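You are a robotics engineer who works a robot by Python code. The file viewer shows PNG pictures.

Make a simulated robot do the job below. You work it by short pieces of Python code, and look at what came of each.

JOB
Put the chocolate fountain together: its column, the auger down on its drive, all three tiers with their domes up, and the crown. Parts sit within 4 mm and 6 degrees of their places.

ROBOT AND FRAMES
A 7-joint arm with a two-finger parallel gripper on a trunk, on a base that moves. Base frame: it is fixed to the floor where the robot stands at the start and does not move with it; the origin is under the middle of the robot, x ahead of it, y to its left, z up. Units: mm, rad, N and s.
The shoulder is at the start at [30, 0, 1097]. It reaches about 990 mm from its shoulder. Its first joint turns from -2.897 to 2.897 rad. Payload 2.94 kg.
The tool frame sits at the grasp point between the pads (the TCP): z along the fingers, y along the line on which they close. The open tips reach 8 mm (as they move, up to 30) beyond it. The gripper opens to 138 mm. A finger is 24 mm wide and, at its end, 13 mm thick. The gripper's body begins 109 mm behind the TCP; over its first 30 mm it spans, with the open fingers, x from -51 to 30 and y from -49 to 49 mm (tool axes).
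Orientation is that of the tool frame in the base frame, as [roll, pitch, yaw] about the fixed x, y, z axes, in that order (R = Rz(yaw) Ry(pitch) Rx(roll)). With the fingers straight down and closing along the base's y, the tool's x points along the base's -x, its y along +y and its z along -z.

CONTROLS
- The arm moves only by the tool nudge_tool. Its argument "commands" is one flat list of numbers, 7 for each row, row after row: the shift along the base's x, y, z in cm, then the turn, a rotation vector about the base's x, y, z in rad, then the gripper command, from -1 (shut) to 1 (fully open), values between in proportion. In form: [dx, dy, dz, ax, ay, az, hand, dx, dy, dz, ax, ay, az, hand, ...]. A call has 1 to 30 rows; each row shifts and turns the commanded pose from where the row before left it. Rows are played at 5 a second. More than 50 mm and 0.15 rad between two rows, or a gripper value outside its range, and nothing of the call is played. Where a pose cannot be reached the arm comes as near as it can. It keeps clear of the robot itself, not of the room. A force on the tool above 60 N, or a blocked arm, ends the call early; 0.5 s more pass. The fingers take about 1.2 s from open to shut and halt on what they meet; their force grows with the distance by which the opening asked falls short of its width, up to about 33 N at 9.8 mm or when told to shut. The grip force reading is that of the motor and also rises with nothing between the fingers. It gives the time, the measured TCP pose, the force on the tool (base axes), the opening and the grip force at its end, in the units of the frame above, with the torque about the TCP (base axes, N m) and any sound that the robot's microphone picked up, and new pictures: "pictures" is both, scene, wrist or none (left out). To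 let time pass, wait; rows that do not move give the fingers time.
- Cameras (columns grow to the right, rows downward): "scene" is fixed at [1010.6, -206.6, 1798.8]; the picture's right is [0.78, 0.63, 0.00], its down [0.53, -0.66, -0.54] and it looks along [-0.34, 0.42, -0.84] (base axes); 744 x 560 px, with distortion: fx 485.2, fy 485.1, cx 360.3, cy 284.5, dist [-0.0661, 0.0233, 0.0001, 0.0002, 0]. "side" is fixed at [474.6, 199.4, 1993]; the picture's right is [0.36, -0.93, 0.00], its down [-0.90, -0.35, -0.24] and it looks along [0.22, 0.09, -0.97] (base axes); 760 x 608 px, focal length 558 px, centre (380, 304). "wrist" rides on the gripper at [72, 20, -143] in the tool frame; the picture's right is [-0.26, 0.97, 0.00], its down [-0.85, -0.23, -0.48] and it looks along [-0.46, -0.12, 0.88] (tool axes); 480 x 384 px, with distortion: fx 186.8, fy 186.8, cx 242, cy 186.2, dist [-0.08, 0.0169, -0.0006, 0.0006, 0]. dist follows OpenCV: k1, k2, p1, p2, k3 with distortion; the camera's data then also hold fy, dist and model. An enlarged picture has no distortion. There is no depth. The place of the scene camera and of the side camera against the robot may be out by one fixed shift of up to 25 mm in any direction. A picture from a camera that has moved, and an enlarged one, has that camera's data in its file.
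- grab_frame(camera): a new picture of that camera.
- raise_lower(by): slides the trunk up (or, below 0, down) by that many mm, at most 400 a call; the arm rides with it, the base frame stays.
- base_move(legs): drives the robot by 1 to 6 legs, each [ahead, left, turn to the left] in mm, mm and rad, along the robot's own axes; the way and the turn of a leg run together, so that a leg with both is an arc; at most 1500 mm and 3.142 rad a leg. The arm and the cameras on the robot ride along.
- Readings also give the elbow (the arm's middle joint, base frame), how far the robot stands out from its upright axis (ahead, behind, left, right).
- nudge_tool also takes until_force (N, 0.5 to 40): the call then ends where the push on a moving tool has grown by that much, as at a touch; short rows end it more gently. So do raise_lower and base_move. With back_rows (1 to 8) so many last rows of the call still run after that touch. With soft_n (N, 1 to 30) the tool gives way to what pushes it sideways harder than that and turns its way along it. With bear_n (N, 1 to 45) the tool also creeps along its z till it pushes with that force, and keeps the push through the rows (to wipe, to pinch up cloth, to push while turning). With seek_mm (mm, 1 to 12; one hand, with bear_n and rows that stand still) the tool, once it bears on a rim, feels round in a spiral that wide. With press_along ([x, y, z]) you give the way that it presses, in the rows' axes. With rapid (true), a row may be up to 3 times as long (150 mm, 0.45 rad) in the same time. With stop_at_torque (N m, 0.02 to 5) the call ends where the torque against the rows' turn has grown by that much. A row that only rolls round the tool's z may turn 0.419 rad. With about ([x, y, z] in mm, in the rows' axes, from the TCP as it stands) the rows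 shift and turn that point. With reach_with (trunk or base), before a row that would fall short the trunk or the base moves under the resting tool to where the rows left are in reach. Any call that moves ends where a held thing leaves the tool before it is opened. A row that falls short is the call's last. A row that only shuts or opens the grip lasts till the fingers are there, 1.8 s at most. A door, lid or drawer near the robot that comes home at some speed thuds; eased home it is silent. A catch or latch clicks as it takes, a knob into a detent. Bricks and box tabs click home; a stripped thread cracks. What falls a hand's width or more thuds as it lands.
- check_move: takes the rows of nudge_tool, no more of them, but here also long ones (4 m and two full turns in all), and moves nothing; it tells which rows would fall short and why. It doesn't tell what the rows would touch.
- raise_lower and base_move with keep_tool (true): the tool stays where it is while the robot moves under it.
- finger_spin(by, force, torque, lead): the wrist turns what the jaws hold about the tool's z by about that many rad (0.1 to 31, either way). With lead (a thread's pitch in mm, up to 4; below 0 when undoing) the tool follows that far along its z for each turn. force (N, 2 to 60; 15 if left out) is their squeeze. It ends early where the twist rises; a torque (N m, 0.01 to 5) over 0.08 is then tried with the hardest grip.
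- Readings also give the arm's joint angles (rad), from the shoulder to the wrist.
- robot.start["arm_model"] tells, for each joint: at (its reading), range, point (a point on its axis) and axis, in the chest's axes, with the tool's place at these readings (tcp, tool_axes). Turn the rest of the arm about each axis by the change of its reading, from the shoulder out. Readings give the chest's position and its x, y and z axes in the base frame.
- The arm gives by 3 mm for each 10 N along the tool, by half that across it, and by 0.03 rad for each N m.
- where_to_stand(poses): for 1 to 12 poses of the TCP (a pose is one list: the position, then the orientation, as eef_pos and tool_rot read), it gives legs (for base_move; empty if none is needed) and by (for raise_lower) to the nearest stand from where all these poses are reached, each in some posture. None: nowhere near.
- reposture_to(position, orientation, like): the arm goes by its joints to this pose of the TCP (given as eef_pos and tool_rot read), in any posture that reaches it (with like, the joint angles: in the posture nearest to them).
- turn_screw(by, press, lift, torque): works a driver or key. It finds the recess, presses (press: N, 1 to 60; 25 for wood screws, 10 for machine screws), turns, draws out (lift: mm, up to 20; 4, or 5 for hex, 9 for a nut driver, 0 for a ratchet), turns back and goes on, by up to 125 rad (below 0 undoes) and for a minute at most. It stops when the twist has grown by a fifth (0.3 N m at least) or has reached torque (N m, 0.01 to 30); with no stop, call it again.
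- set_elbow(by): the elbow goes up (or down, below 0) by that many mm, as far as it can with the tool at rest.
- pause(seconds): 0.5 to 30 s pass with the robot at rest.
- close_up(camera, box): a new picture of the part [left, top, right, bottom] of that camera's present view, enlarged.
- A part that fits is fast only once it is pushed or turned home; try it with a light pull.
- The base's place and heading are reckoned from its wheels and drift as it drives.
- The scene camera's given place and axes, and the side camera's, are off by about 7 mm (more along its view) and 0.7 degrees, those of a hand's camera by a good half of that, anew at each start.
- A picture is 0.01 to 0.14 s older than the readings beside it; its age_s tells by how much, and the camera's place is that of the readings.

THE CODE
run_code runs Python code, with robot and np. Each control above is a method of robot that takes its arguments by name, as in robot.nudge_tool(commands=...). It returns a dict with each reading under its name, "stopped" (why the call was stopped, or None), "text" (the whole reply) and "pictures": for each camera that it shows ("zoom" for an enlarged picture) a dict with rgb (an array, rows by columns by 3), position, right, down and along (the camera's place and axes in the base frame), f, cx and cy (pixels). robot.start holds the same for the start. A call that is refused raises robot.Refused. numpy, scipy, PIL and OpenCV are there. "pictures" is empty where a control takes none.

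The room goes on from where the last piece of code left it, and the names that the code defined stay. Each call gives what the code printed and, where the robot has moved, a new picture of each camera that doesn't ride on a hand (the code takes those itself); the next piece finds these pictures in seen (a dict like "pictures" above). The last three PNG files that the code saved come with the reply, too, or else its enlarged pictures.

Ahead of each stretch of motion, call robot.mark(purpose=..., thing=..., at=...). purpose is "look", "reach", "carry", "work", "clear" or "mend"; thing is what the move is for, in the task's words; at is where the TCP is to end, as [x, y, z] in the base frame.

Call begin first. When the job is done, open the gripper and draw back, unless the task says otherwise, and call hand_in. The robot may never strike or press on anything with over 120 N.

Request:
begin()

```text
The code runs in /workdir/runs/start0.
t: 0.0
eef_pos: [406.6, -18.8, 1300.8]
tool_rot: [3.139, 0.0, 3.141]
wrist_force: [0.0, -0.1, 0.1]
torque: [-0.03, 0.01, 0.0]
grip_width: 137.9
grip_force: 0.1
joint angles: [-0.227, 0.033, -0.291, 1.295, 0.01, 1.815, -0.061]
elbow: [74.5, 0.1, 1455.1]
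trunk travel left (down, up): [-317.0, 136.0]
robot x, y, heading: [0.7, -1.0, -0.005]
stands out: [458.0, 283.0, 283.0, 283.0]
chest position: [0.6, -0.8, 1095.6]
chest axes: [[1.0, 0.0, 0.0], [0.0, 1.0, 0.0], [0.0, 0.0, 1.0]]
at 0 s; pictures: scene, side
```

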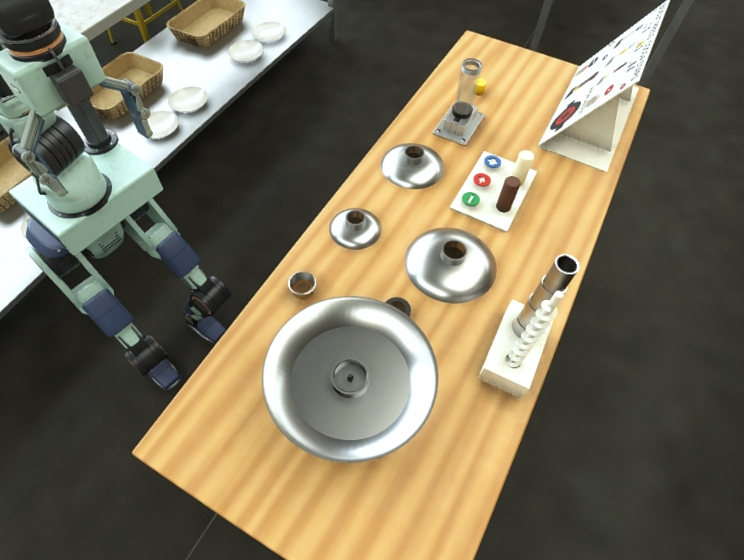

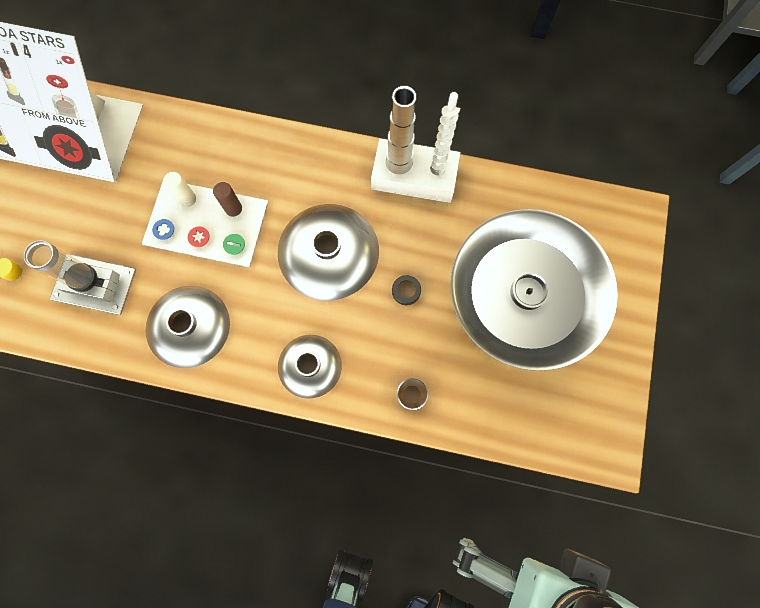

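```python
from PIL import Image
print(robot.start.keys())
print(robot.start['arm_model'])
for k,v in robot.start['pictures'].items():
    print(k,{a:b for a,b in v.items() if a!='rgb'})
def cu(cam,box,name):
    r=robot.close_up(camera=cam,box=box)
    p=r['pictures']['zoom']
    Image.fromarray(p['rgb']).save(name)
    print(name,p['rgb'].shape,{a:b for a,b in p.items() if a!='rgb'})
    return p
z1=cu('scene',[460,240,610,410],'z1.png')
z2=cu('side',[350,70,490,210],'z2.png')
z3=cu('scene',[250,260,450,470],'z3.png')
```

```text
dict_keys(['stopped', 'text', 't', 'eef_pos', 'tool_rot', 'wrist_force', 'torque', 'grip_width', 'grip_force', 'joint angles', 'elbow', 'trunk travel left (down, up)', 'robot x, y, heading', 'stands out', 'chest position', 'chest axes', 'pictures', 'arm_model'])
{'at': [-0.22724, 0.03334, -0.29077, 1.29503, 0.00977, 1.81444, -0.06091], 'range': [[-2.86234, 2.86234], [-1.46608, 2.05949], [-2.56563, 2.56563], [0.03491, 2.56563], [-2.86234, 2.86234], [-2.00713, 2.00713], [-3.00197, 3.00197]], 'point': [[30.0, 0.0, -140.0], [30.0, 0.0, 0.0], [33.5, 0.8, 107.9], [75.8, 0.5, 358.7], [176.1, -5.3, 418.9], [406.6, -19.3, 476.4], [406.6, -19.3, 406.4]], 'axis': [[0.0, 0.0, -1.0], [-0.2253, 0.9743, 0.0], [0.0325, 0.0075, 0.9994], [0.0633, 0.9979, -0.0096], [0.9686, -0.0591, 0.2414], [0.0609, 0.9981, 0.0], [0.0, 0.0, -1.0]], 'slides': [False, False, False, False, False, False, False], 'tcp': [406.6, -19.3, 204.4], 'tool_axes': [[-1.0, 0.0, 0.0], [0.0, 1.0, 0.0], [0.0, 0.0, -1.0]]}
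scene {'position': array([1010.6, -206.6, 1798.8]), 'right': array([0.7778, 0.6285, 0.    ]), 'down': array([ 0.5309, -0.657 , -0.5352]), 'along': array([-0.3364,  0.4163, -0.8447]), 'f': 485.2, 'cx': 360.3, 'cy': 284.5, 'fy': 485.1, 'dist': array([-0.0661,  0.0233,  0.0001,  0.0002,  0.    ]), 'model': 'radial', 'age_s': 0.073}
wrist {'position': array([3.352e+02, 9.000e-01, 1.446e+03]), 'right': array([2.630e-01, 9.648e-01, 1.000e-04]), 'down': array([ 0.8486, -0.2314,  0.4758]), 'along': array([ 0.459 , -0.1251, -0.8796]), 'f': 186.8, 'cx': 242.0, 'cy': 186.2, 'fy': 186.8, 'dist': array([-0.08  ,  0.0169, -0.0006,  0.0006,  0.    ]), 'model': 'radial', 'age_s': 0.072}
side {'position': array([ 474.6,  199.4, 1993. ]), 'right': array([ 0.3645, -0.9312,  0.    ]), 'down': array([-0.9039, -0.3538, -0.2406]), 'along': array([ 0.224 ,  0.0877, -0.9706]), 'f': 558.5, 'cx': 380.0, 'cy': 304.0, 'age_s': 0.079}
z1.png (564, 744, 3) {'position': array([1010.6, -206.6, 1798.8]), 'right': array([0.7778, 0.6285, 0.    ]), 'down': array([ 0.5309, -0.657 , -0.5352]), 'along': array([-0.3364,  0.4163, -0.8447]), 'f': 1579.6, 'cx': -205.4, 'cy': 147.3, 'age_s': 0.073}
z2.png (608, 760, 3) {'position': array([ 474.6,  199.4, 1993. ]), 'right': array([ 0.3645, -0.9312,  0.    ]), 'down': array([-0.9039, -0.3538, -0.2406]), 'along': array([ 0.224 ,  0.0877, -0.9706]), 'f': 2425.5, 'cx': 206.3, 'cy': 1016.2, 'age_s': 0.079}
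z3.png (564, 744, 3) {'position': array([1010.6, -206.6, 1798.8]), 'right': array([0.7778, 0.6285, 0.    ]), 'down': array([ 0.5309, -0.657 , -0.5352]), 'along': array([-0.3364,  0.4163, -0.8447]), 'f': 1288.7, 'cx': 399.9, 'cy': 65.2, 'age_s': 0.073}
at 0 s; pictures: z1.png, z2.png, z3.png
```

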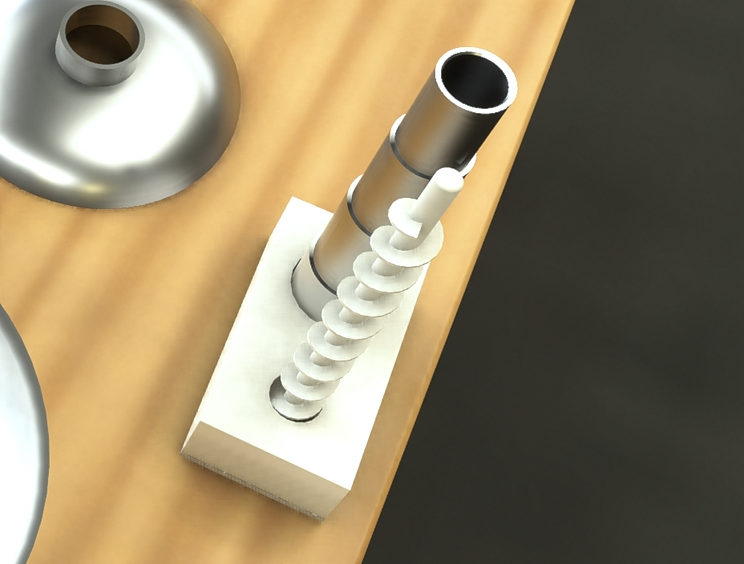

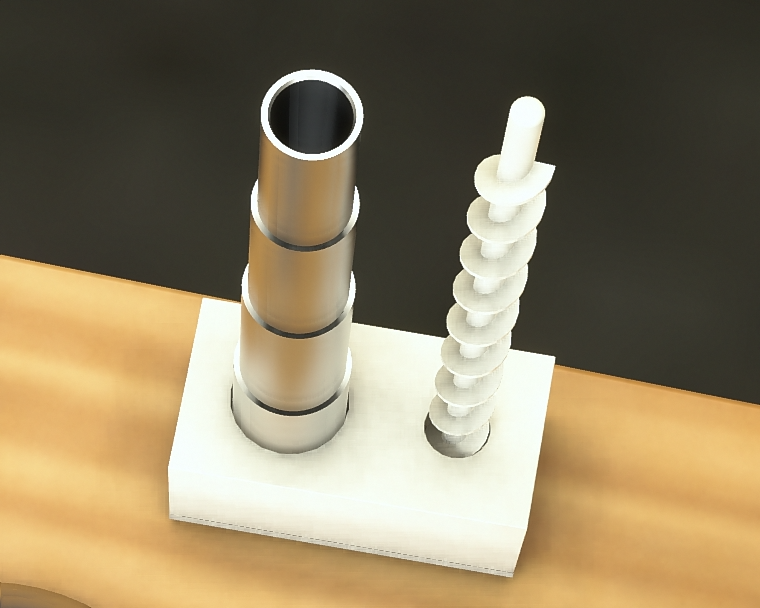

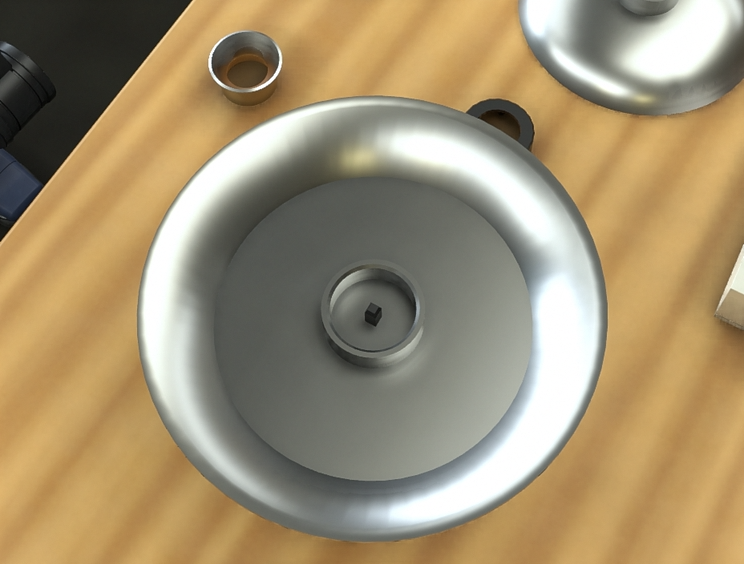

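```python
z4=cu('side',[480,250,580,330],'z4.png')
z5=cu('side',[270,260,470,420],'z5.png')
z6=cu('scene',[270,190,430,330],'z6.png')
```

```text
z4.png (608, 760, 3) {'position': array([ 474.6,  199.4, 1993. ]), 'right': array([ 0.3645, -0.9312,  0.    ]), 'down': array([-0.9039, -0.3538, -0.2406]), 'along': array([ 0.224 ,  0.0877, -0.9706]), 'f': 4244.6, 'cx': -760.0, 'cy': 410.4, 'age_s': 0.079}
z5.png (608, 760, 3) {'position': array([ 474.6,  199.4, 1993. ]), 'right': array([ 0.3645, -0.9312,  0.    ]), 'down': array([-0.9039, -0.3538, -0.2406]), 'along': array([ 0.224 ,  0.0877, -0.9706]), 'f': 2122.3, 'cx': 418.0, 'cy': 167.2, 'age_s': 0.079}
z6.png (564, 744, 3) {'position': array([1010.6, -206.6, 1798.8]), 'right': array([0.7778, 0.6285, 0.    ]), 'down': array([ 0.5309, -0.657 , -0.5352]), 'along': array([-0.3364,  0.4163, -0.8447]), 'f': 1947.8, 'cx': 413.6, 'cy': 381.0, 'age_s': 0.073}
at 0 s; pictures: z4.png, z5.png, z6.png
```

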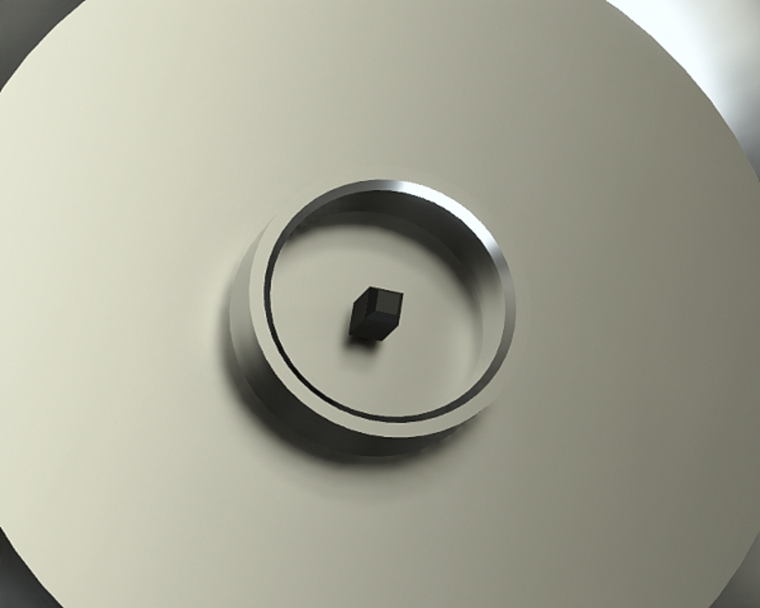

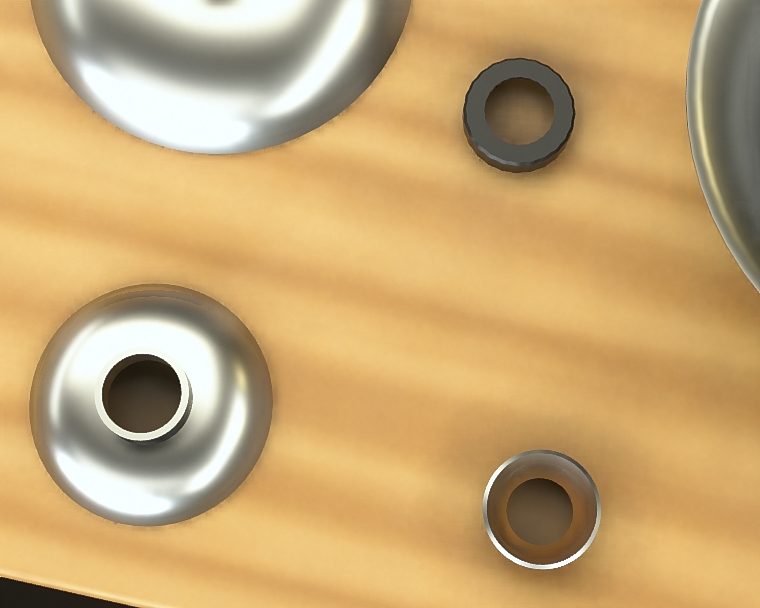

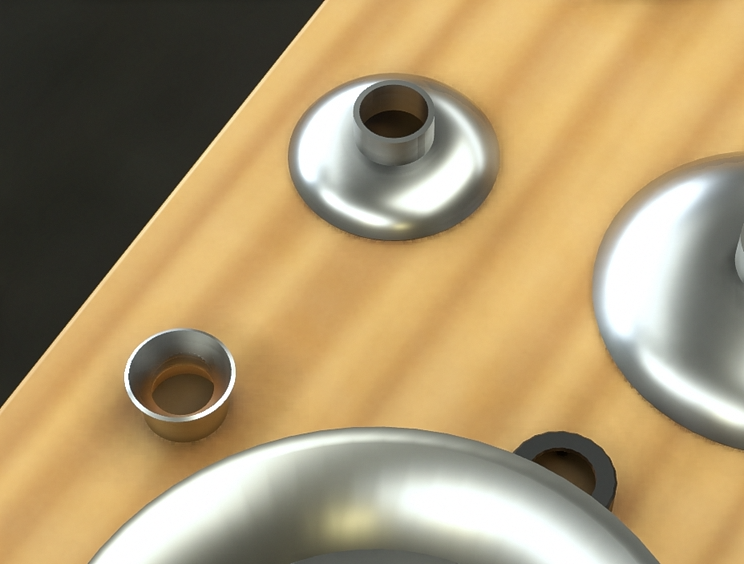

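```python
z7=cu('scene',[275,258,335,308],'z7.png')
z8=cu('side',[0,0,280,330],'z8.png')
r=robot.grab_frame(camera='wrist'); w0=r['pictures']['wrist']
Image.fromarray(w0['rgb']).resize((960,768),Image.LANCZOS).save('w0.png')
```

```text
z7.png (564, 744, 3) {'position': array([1010.6, -206.6, 1798.8]), 'right': array([0.7778, 0.6285, 0.    ]), 'down': array([ 0.5309, -0.657 , -0.5352]), 'along': array([-0.3364,  0.4163, -0.8447]), 'f': 5458.5, 'cx': 995.0, 'cy': 299.3, 'age_s': 0.073}
z8.png (608, 760, 3) {'position': array([ 474.6,  199.4, 1993. ]), 'right': array([ 0.3645, -0.9312,  0.    ]), 'down': array([-0.9039, -0.3538, -0.2406]), 'along': array([ 0.224 ,  0.0877, -0.9706]), 'f': 1029.0, 'cx': 700.1, 'cy': 560.1, 'age_s': 0.079}
at 0 s; pictures: z7.png, z8.png, w0.png
```

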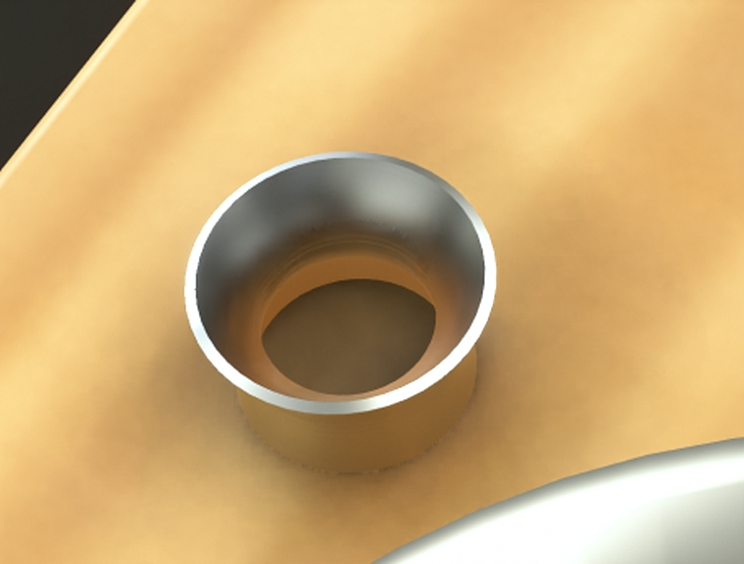

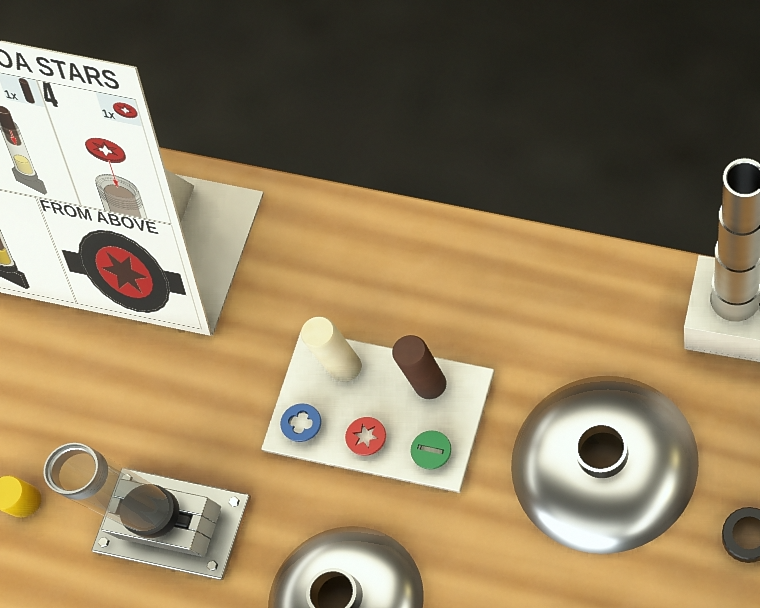

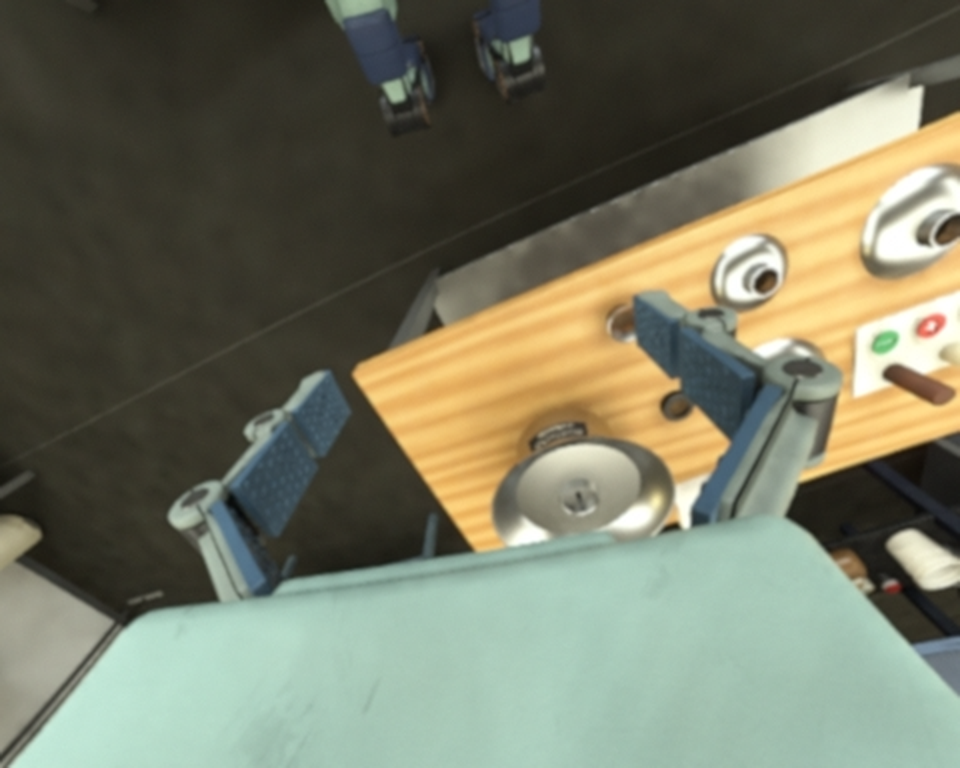

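```python
import cv2
from scipy.optimize import least_squares
from scipy.spatial.transform import Rotation as Rot
def ray(p,u,v):
    x=(u-p['cx'])/p['f']; y=(v-p['cy'])/p.get('fy',p['f'])
    if 'dist' in p and p['dist'] is not None:
        q=cv2.undistortPoints(np.array([[[x,y]]],float),np.eye(3),np.array(p['dist'],float))
        x,y=q[0,0]
    d=np.array(p['along'])+x*np.array(p['right'])+y*np.array(p['down'])
    return np.array(p['position'],float),d/np.linalg.norm(d)
def proj(p,P):
    P=np.atleast_2d(P)-np.array(p['position'])
    z=P@p['along']; x=P@p['right']/z; y=P@p['down']/z
    if 'dist' in p and p['dist'] is not None:
        k1,k2,p1,p2,k3=p['dist']; r2=x*x+y*y
        s=1+k1*r2+k2*r2*r2+k3*r2**3
        x,y=x*s+2*p1*x*y+p2*(r2+2*x*x), y*s+p1*(r2+2*y*y)+2*p2*x*y
    return np.stack([p['cx']+p['f']*x,p['cy']+p.get('fy',p['f'])*y],1)
def tri(*obs):
    A=np.zeros((3,3));b=np.zeros(3);rs=[]
    for p,u,v in obs:
        o,d=ray(p,u,v);M=np.eye(3)-np.outer(d,d);A+=M;b+=M@o;rs.append((o,d))
    X=np.linalg.solve(A,b)
    return X.round(1),[round(float(np.linalg.norm(np.cross(X-o,d))),1) for o,d in rs]
def onz(p,u,v,z):
    o,d=ray(p,u,v);return o+d*(z-o[2])/d[2]
S0=robot.start['pictures']['scene'];D0=robot.start['pictures']['side']
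print('col top',tri((z1,476,80),(z2,312,115)))
print('auger top',tri((z1,449,180),(z2,527,111)))
print('socket top',tri((z3,373,308),(z4,382,308)))
print('drive top',tri((z3,373,310),(z4,386,301)))
print('crown top',tri((z6,180,375),(z5,541,510)))
print('small top',tri((z6,394,109),(z5,142,394)))
print('large top',tri((S0,454,249),(D0,326,243)))
print('mid top',tri((S0,414,152),(D0,180,322)))
print('table corner',tri((S0,132,453),(D0,639,492)))
print('stand corner',tri((z1,293,197),(z2,204,298)),tri((z1,350,490),(z2,555,357)),tri((z1,199,420),(z2,526,529)))
print('stand corner',tri((z1,293,197),(z2,168,468)))
print('wrist table corner',tri((S0,132,453),(D0,639,492),(w0,354/2,373/2)))
```

```text
col top (array([1000.6,  356.7, 1168.3]), [13.7, 13.7])
auger top (array([1016.6,  278. , 1191.2]), [13.7, 13.7])
socket top (array([ 811.4,   33.6, 1024.3]), [13.7, 13.7])
drive top (array([ 812.8,   32.9, 1025. ]), [14.3, 14.3])
crown top (array([570.9, 162.3, 923. ]), [15.1, 15.1])
small top (array([550.1, 368.3, 937.3]), [15.1, 15.1])
large top (array([781.4, 426.4, 949.4]), [15.3, 15.3])
mid top (array([533.6, 624.4, 946.3]), [15.6, 15.6])
table corner (array([ 561.7, -298.9,  892. ]), [13.7, 13.7])
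stand corner (array([ 966.5,  370.4, 1028.4]), [44.8, 44.8]) (array([1066.5,  246.5,  944.9]), [15.1, 15.1]) (array([978.1, 229.1, 945.5]), [15.2, 15.2])
stand corner (array([945.7, 396.4, 945.3]), [15.2, 15.2])
wrist table corner (array([ 563.7, -295.8,  894.5]), [16.4, 11.1, 5.4])
at 0 s; pictures: none, as the robot has not moved
```

```python
from scipy.ndimage import map_coordinates, gaussian_filter
SZ={'scene':(744,560),'side':(760,608),'wrist':(480,384)}
def zoom(cam,u,v,k=6):
    W,H=SZ[cam];w=W/k/2;h=H/k/2
    u=min(max(u,w),W-w);v=min(max(v,h),H-h)
    p=robot.close_up(camera=cam,box=[u-w,v-h,u+w,v+h])['pictures']['zoom'];p['cam']=cam
    return p
def mont(ps,name,cols=3,scale=1.0):
    ims=[Image.fromarray(p['rgb'] if isinstance(p,dict) else p) for p in ps]
    w=max(i.width for i in ims);h=max(i.height for i in ims)
    rows=(len(ims)+cols-1)//cols
    M=Image.new('RGB',(w*cols,h*rows))
    for i,im in enumerate(ims):M.paste(im,((i%cols)*w,(i//cols)*h))
    if scale!=1:M=M.resize((int(M.width*scale),int(M.height*scale)),Image.LANCZOS)
    M.save(name)
Z={}
for n,(a,b) in dict(col=((560,280),(420,110)),sock=((350,376),(530,291)),crown=((302,284),(412,394)),small=((355,226),(309,366)),large=((452,262),(328,252)),mid=((413,163),(187,326)),stand=((518,350),(416,165))).items():
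    Z[n,'scene']=zoom('scene',*a);Z[n,'side']=zoom('side',*b)
mont([Z['large','scene'],Z['large','side'],Z['mid','scene'],Z['mid','side']],'m1.png',2)
mont([Z['col','scene'],Z['col','side'],Z['stand','scene'],Z['stand','side']],'m2.png',2)
Z['sock','wrist']=zoom('wrist',290,240,4)
Z['small','wrist']=zoom('wrist',376,137,6)
mont([Z['sock','scene'],Z['sock','side'],Z['sock','wrist'],Z['small','wrist']],'m3.png',2)
```

```text
at 0 s; pictures: m1.png, m2.png, m3.png
```

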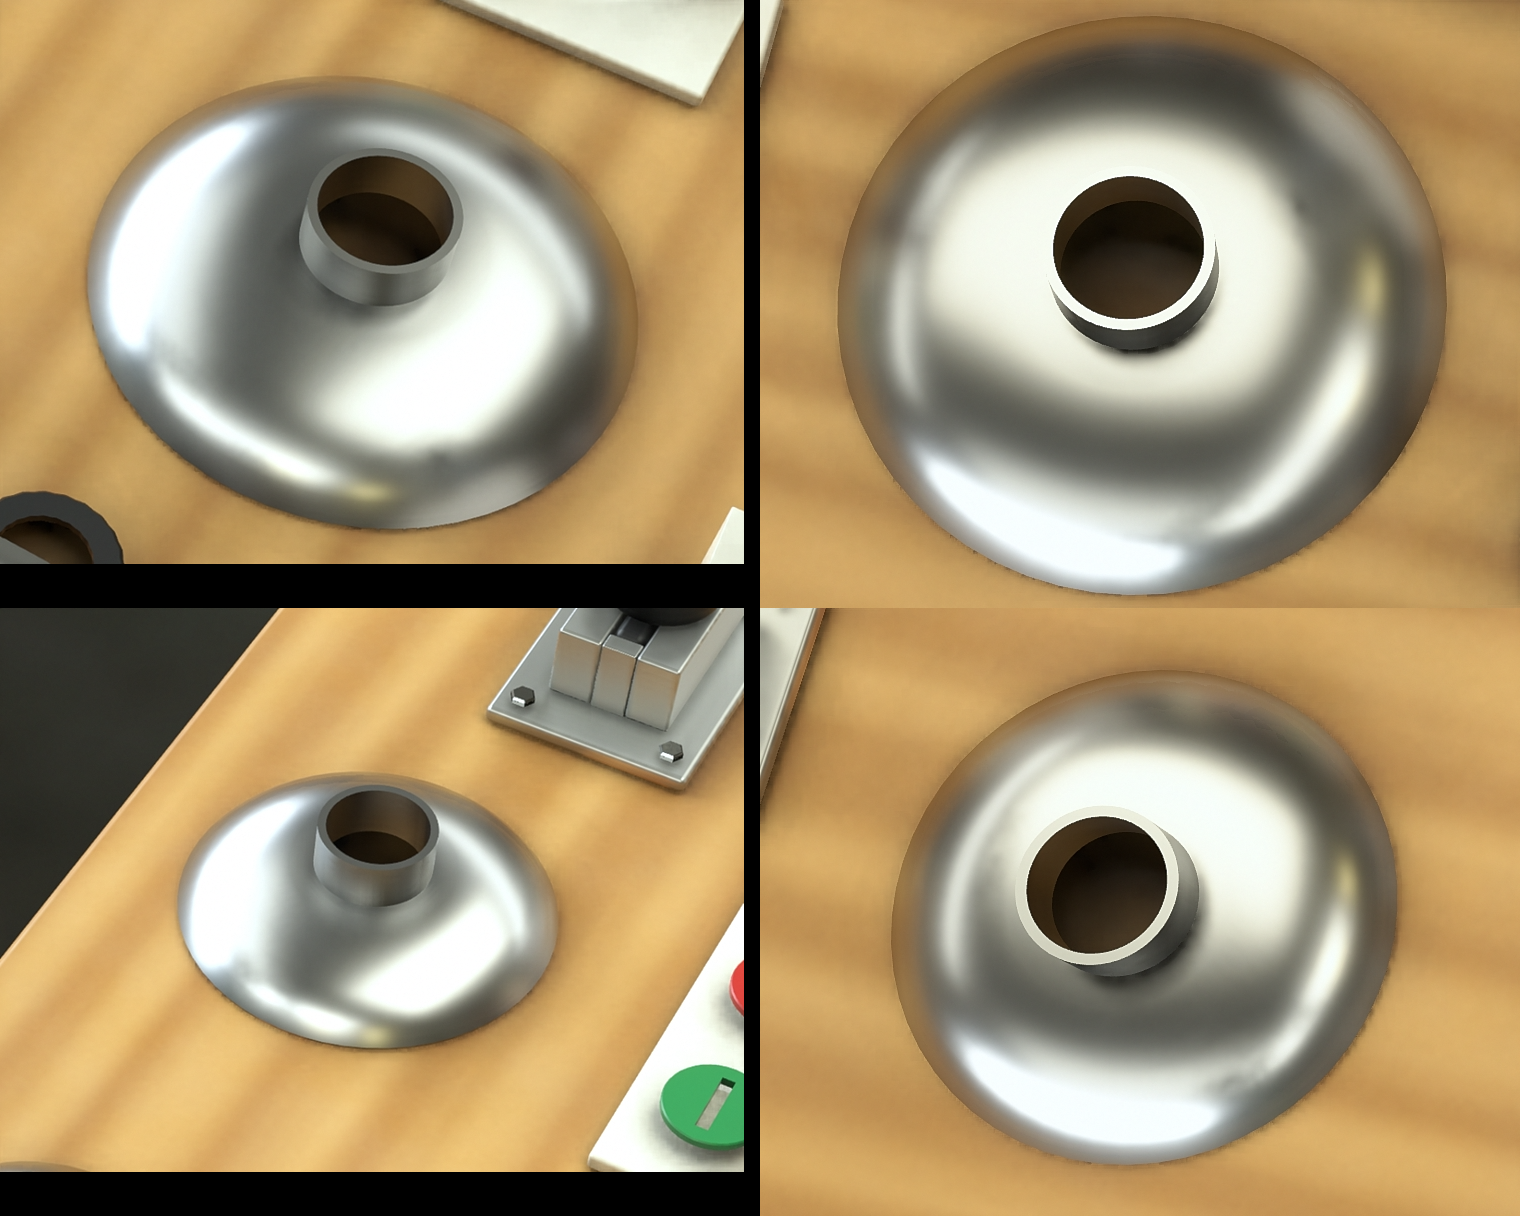

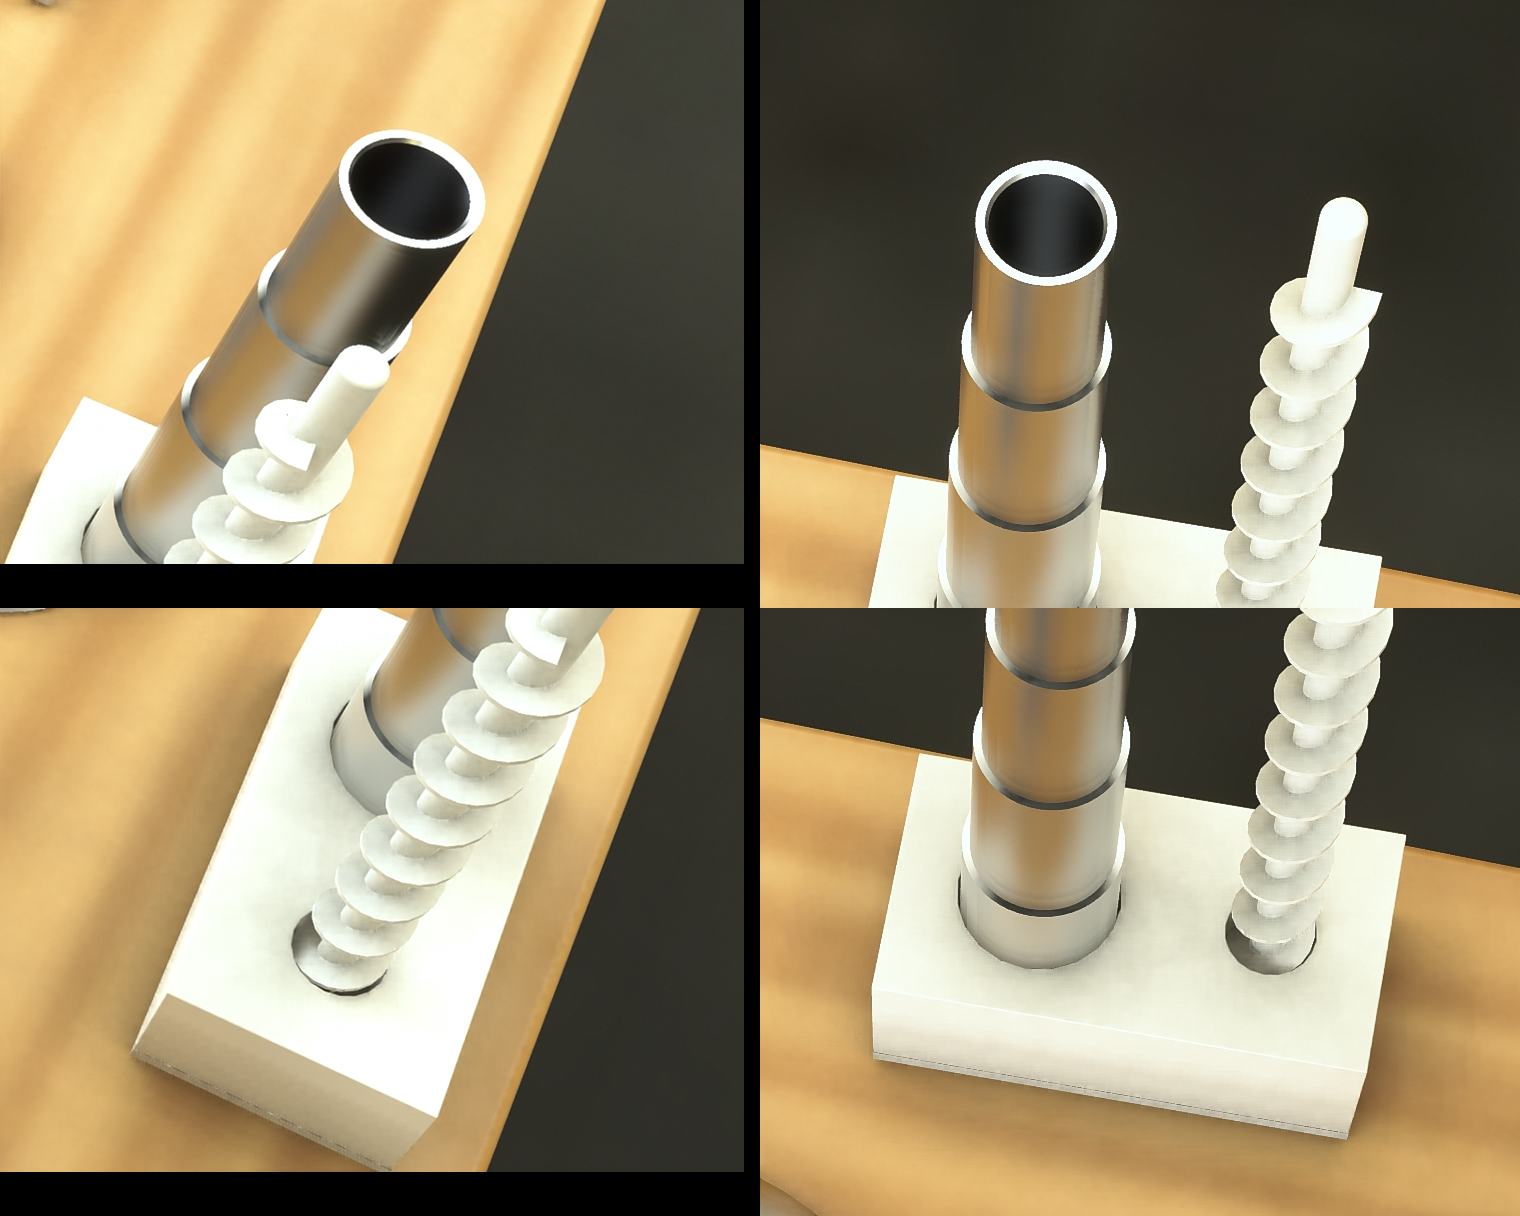

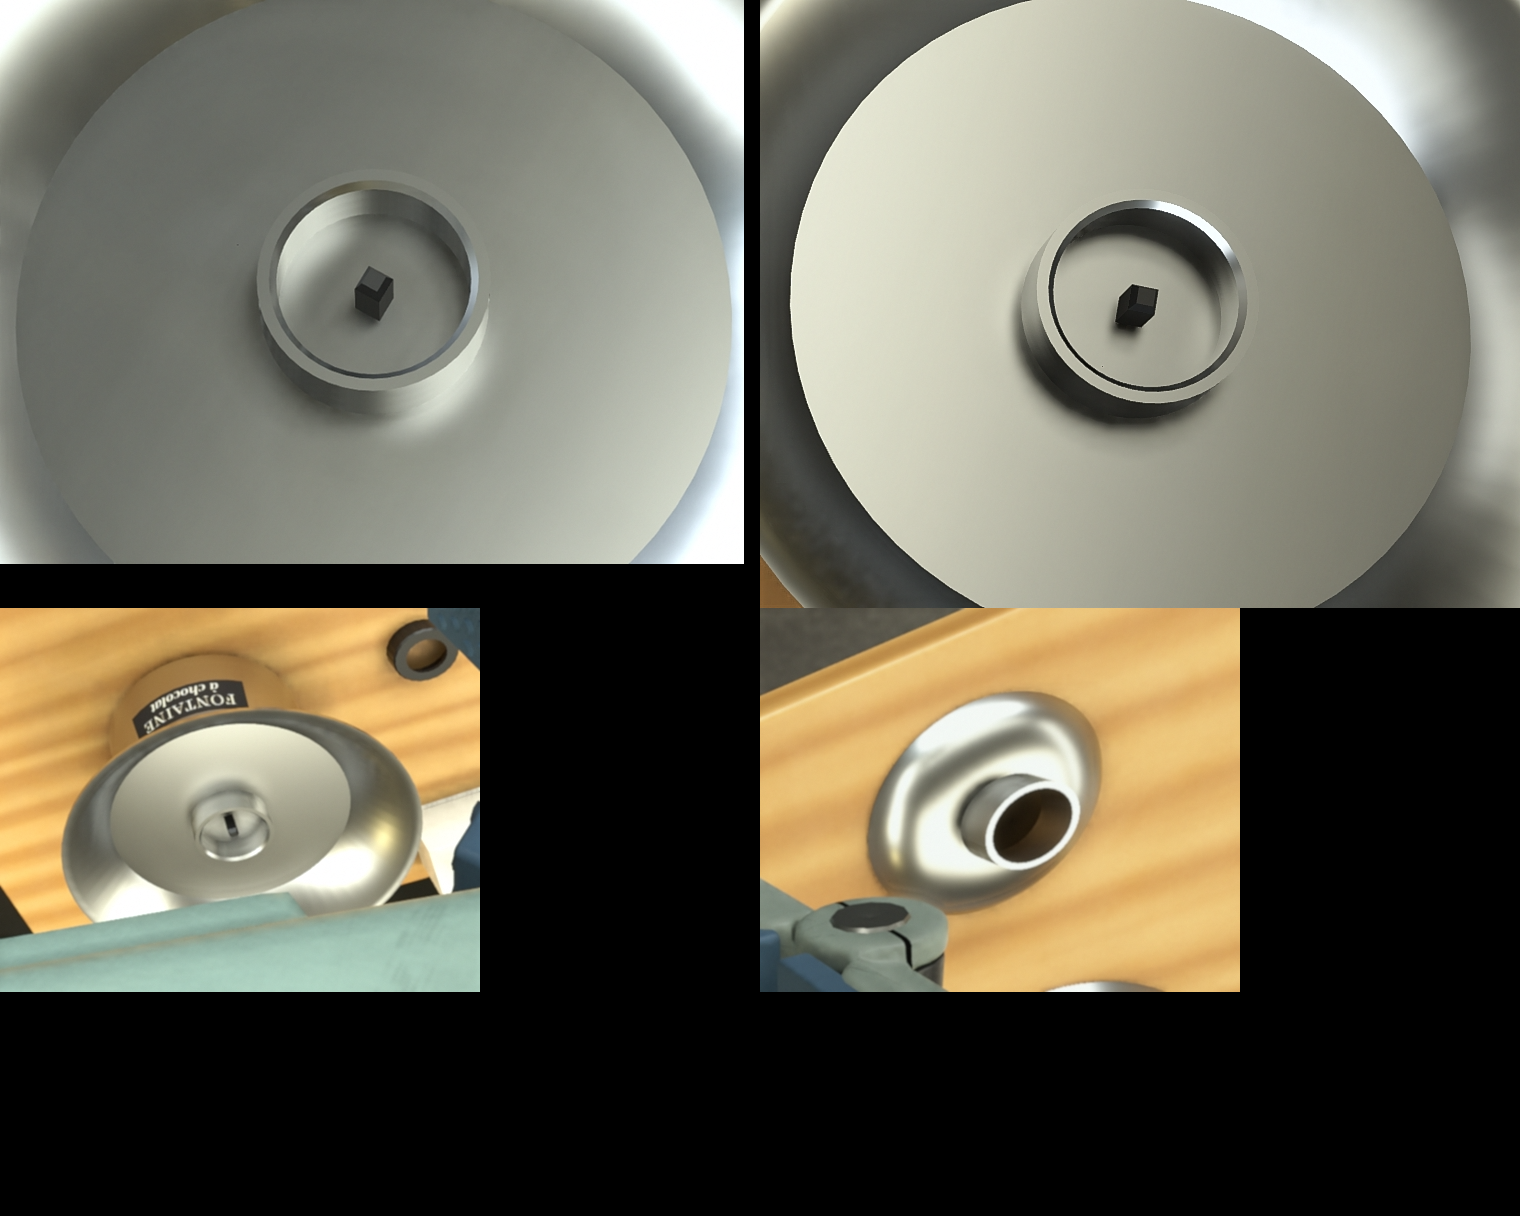

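```python
def circ(c,r,n=120,a0=0,a1=2*np.pi,nrm=None):
    t=np.linspace(a0,a1,n,endpoint=False)
    e1,e2=np.array([1.,0,0]),np.array([0,1.,0])
    if nrm is not None:
        nrm=np.array(nrm,float);nrm/=np.linalg.norm(nrm);e1=e1-nrm*(e1@nrm);e1/=np.linalg.norm(e1);e2=np.cross(nrm,e1)
    return np.array(c)+r*(np.outer(np.cos(t),e1)+np.outer(np.sin(t),e2))
def rays(p,uv):
    uv=np.atleast_2d(uv).astype(float)
    x=(uv[:,0]-p['cx'])/p['f'];y=(uv[:,1]-p['cy'])/p.get('fy',p['f'])
    if p.get('dist') is not None:
        q=cv2.undistortPoints(np.stack([x,y],1)[:,None],np.eye(3),np.array(p['dist'],float))[:,0];x,y=q[:,0],q[:,1]
    d=np.array(p['along'])+np.outer(x,p['right'])+np.outer(y,p['down'])
    return np.array(p['position'],float),d/np.linalg.norm(d,axis=1)[:,None]
def plane(p,uv,z):
    o,d=rays(p,uv);return o+d*((z-o[2])/d[:,2])[:,None]
def fitc(Q):
    A=np.c_[2*Q[:,:2],np.ones(len(Q))];s=np.linalg.lstsq(A,(Q[:,:2]**2).sum(1),rcond=None)[0]
    x0=[s[0],s[1],np.sqrt(s[2]+s[0]**2+s[1]**2)]
    r=least_squares(lambda x:np.hypot(Q[:,0]-x[0],Q[:,1]-x[1])-x[2],x0,loss='cauchy',f_scale=0.15)
    return r.x,r.fun
def edges_along(p,uv,nr,w,sign=0,thr=3):
    im=gaussian_filter(p['rgb'].astype(float),(0.7,0.7,0));H,W=im.shape[:2]
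    s=np.arange(-w-1,w+1.01,0.25);out=[]
    for q,n in zip(uv,nr):
        pts=q+np.outer(s,n)
        if pts.min()<1 or pts[:,0].max()>W-2 or pts[:,1].max()>H-2: continue
        pr=np.stack([map_coordinates(im[:,:,c],[pts[:,1]-0.5,pts[:,0]-0.5],order=1) for c in range(3)],1)
        g=(pr[8:]-pr[:-8])/2
        m=np.linalg.norm(g,axis=1)/1.73 if sign==0 else sign*g.mean(1)
        i=int(np.argmax(m))
        if m[i]<thr or i==0 or i==len(m)-1: continue
        lo,hi=max(0,i-3),min(len(m),i+4);ww=np.maximum(m[lo:hi]-0.7*m[i],0)
        out.append(q+n*(s[4:-4][lo:hi]@ww/ww.sum()))
    return np.array(out)
def ring(p,pts,z,sign=0,ws=(4,2.5,1.5),arc=(0,2*np.pi),x0=None):
    x=fitc(plane(p,np.array(pts,float),z))[0] if x0 is None else x0
    for w in ws:
        uv=proj(p,circ([x[0],x[1],z],x[2],100,*arc));uv2=proj(p,circ([x[0],x[1],z],x[2],100,arc[0]+1e-3,arc[1]+1e-3))
        t=uv2-uv;n=np.c_[t[:,1],-t[:,0]];n/=np.linalg.norm(n,axis=1)[:,None]
        c=proj(p,[x[0],x[1],z]);n*=np.sign(((uv-c)*n).sum(1))[:,None]
        e=edges_along(p,uv,n,w,sign)
        x,res=fitc(plane(p,e,z))
    mmpx=np.linalg.norm(np.array([x[0],x[1],z])-p['position'])/p['f']
    ok=abs(res)<0.8*mmpx
    return dict(p=p,e=e[ok],x=x,z=z,rms=res[ok].std(),n=int(ok.sum()))
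def draw(p,sets,crop=None):
    im=p['rgb'].copy()
    cols=[(255,0,0),(0,200,0),(0,80,255),(255,0,255),(0,200,200)]
    for k,e in enumerate(sets):
        for u,v in e:
            if 0<=u<im.shape[1] and 0<=v<im.shape[0]: cv2.circle(im,(int(u),int(v)),1,cols[k%5],-1)
    return im
F={}
def add(name,key,pts,z,sign=0,**k):
    f=ring(Z[key],pts,z,sign,**k);F[name,key[1]]=f;print(name,key[1],f['x'].round(2),round(f['rms'],3),f['n'])
add('large_in',('large','scene'),[(317,208),(380,156),(453,214),(390,265)],949,1)
add('large_in',('large','side'),[(293,250),(370,177),(444,245),(366,318)],949,1)
add('large_rim',('large','scene'),[(87,275),(390,528),(638,325),(200,467)],892,arc=(np.radians(200),np.radians(380)))
add('large_rim',('large','side'),[(78,310),(380,595),(687,300),(385,16)],892)
add('mid_in',('mid','scene'),[(326,218),(378,183),(430,221),(380,256)],946,1)
add('mid_in',('mid','side'),[(267,283),(340,209),(407,271),(332,345)],946,1)
add('mid_rim',('mid','scene'),[(178,297),(375,440),(557,312),(250,405)],892,arc=(np.radians(210),np.radians(390)))
add('mid_rim',('mid','side'),[(131,328),(368,556),(637,290),(400,62)],892)
add('col_out',('col','scene'),[(339,175),(398,130),(485,203),(428,248)],1168,-1)
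add('col_out',('col','side'),[(216,222),(286,160),(357,222),(286,285)],1168,-1)
add('sock_ch',('sock','scene'),[(269,280),(373,180),(479,280),(375,378)],1024)
add('sock_ch',('sock','side'),[(289,290),(384,199),(487,298),(394,391)],1024)
add('floor',('sock','scene'),[(16,320),(732,325),(113,562),(630,562)],1004)
add('floor',('sock','side'),[(30,295),(711,340),(226,606),(554,606)],1004)
mont([Z['small','scene'],Z['small','side'],Z['crown','scene'],Z['crown','side']],'m1.png',2)
Z['mid','wrist']=zoom('wrist',455,112,5);Z['crown','wrist']=zoom('wrist',320,180,5);Z['sock','wrist']=zoom('wrist',290,243,5)
Z['corner','wrist']=zoom('wrist',190,186,6);Z['tray','wrist']=zoom('wrist',445,175,6)
mont([Z[k,'wrist'] for k in ['mid','crown','sock','corner','tray','small']],'m2.png',3)
Z['corner','scene']=zoom('scene',150,450);Z['corner','side']=zoom('side',620,470);Z['tray','scene']=zoom('scene',492,192);Z['tray','side']=zoom('side',206,225)
mont([Z['corner','scene'],Z['corner','side'],Z['tray','scene'],Z['tray','side']],'m3.png',2)
```

```text
large_in scene [775.71 410.94  24.78] 0.059 100
large_in side [793.38 438.79  24.94] 0.044 100
large_rim scene [774.22 413.85 104.7 ] 0.126 79
large_rim side [794.95 440.12 105.74] 0.116 97
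mid_in scene [527.9  608.75  22.31] 0.102 100
mid_in side [544.3  638.71  22.39] 0.041 100
mid_rim scene [523.44 615.92  83.97] 0.123 62
mid_rim side [545.1  642.13  84.64] 0.111 92
col_out scene [992.54 342.65  19.55] 0.09 100
col_out side [1013.71  366.59   19.86] 0.042 100
sock_ch scene [803.43  22.68  29.69] 0.048 96
sock_ch side [822.49  43.21  29.8 ] 0.054 99
floor scene [803.08  22.71 103.36] 0.122 46
floor side [822.47  43.49 103.91] 0.083 72
at 0 s; pictures: m1.png, m2.png, m3.png
```

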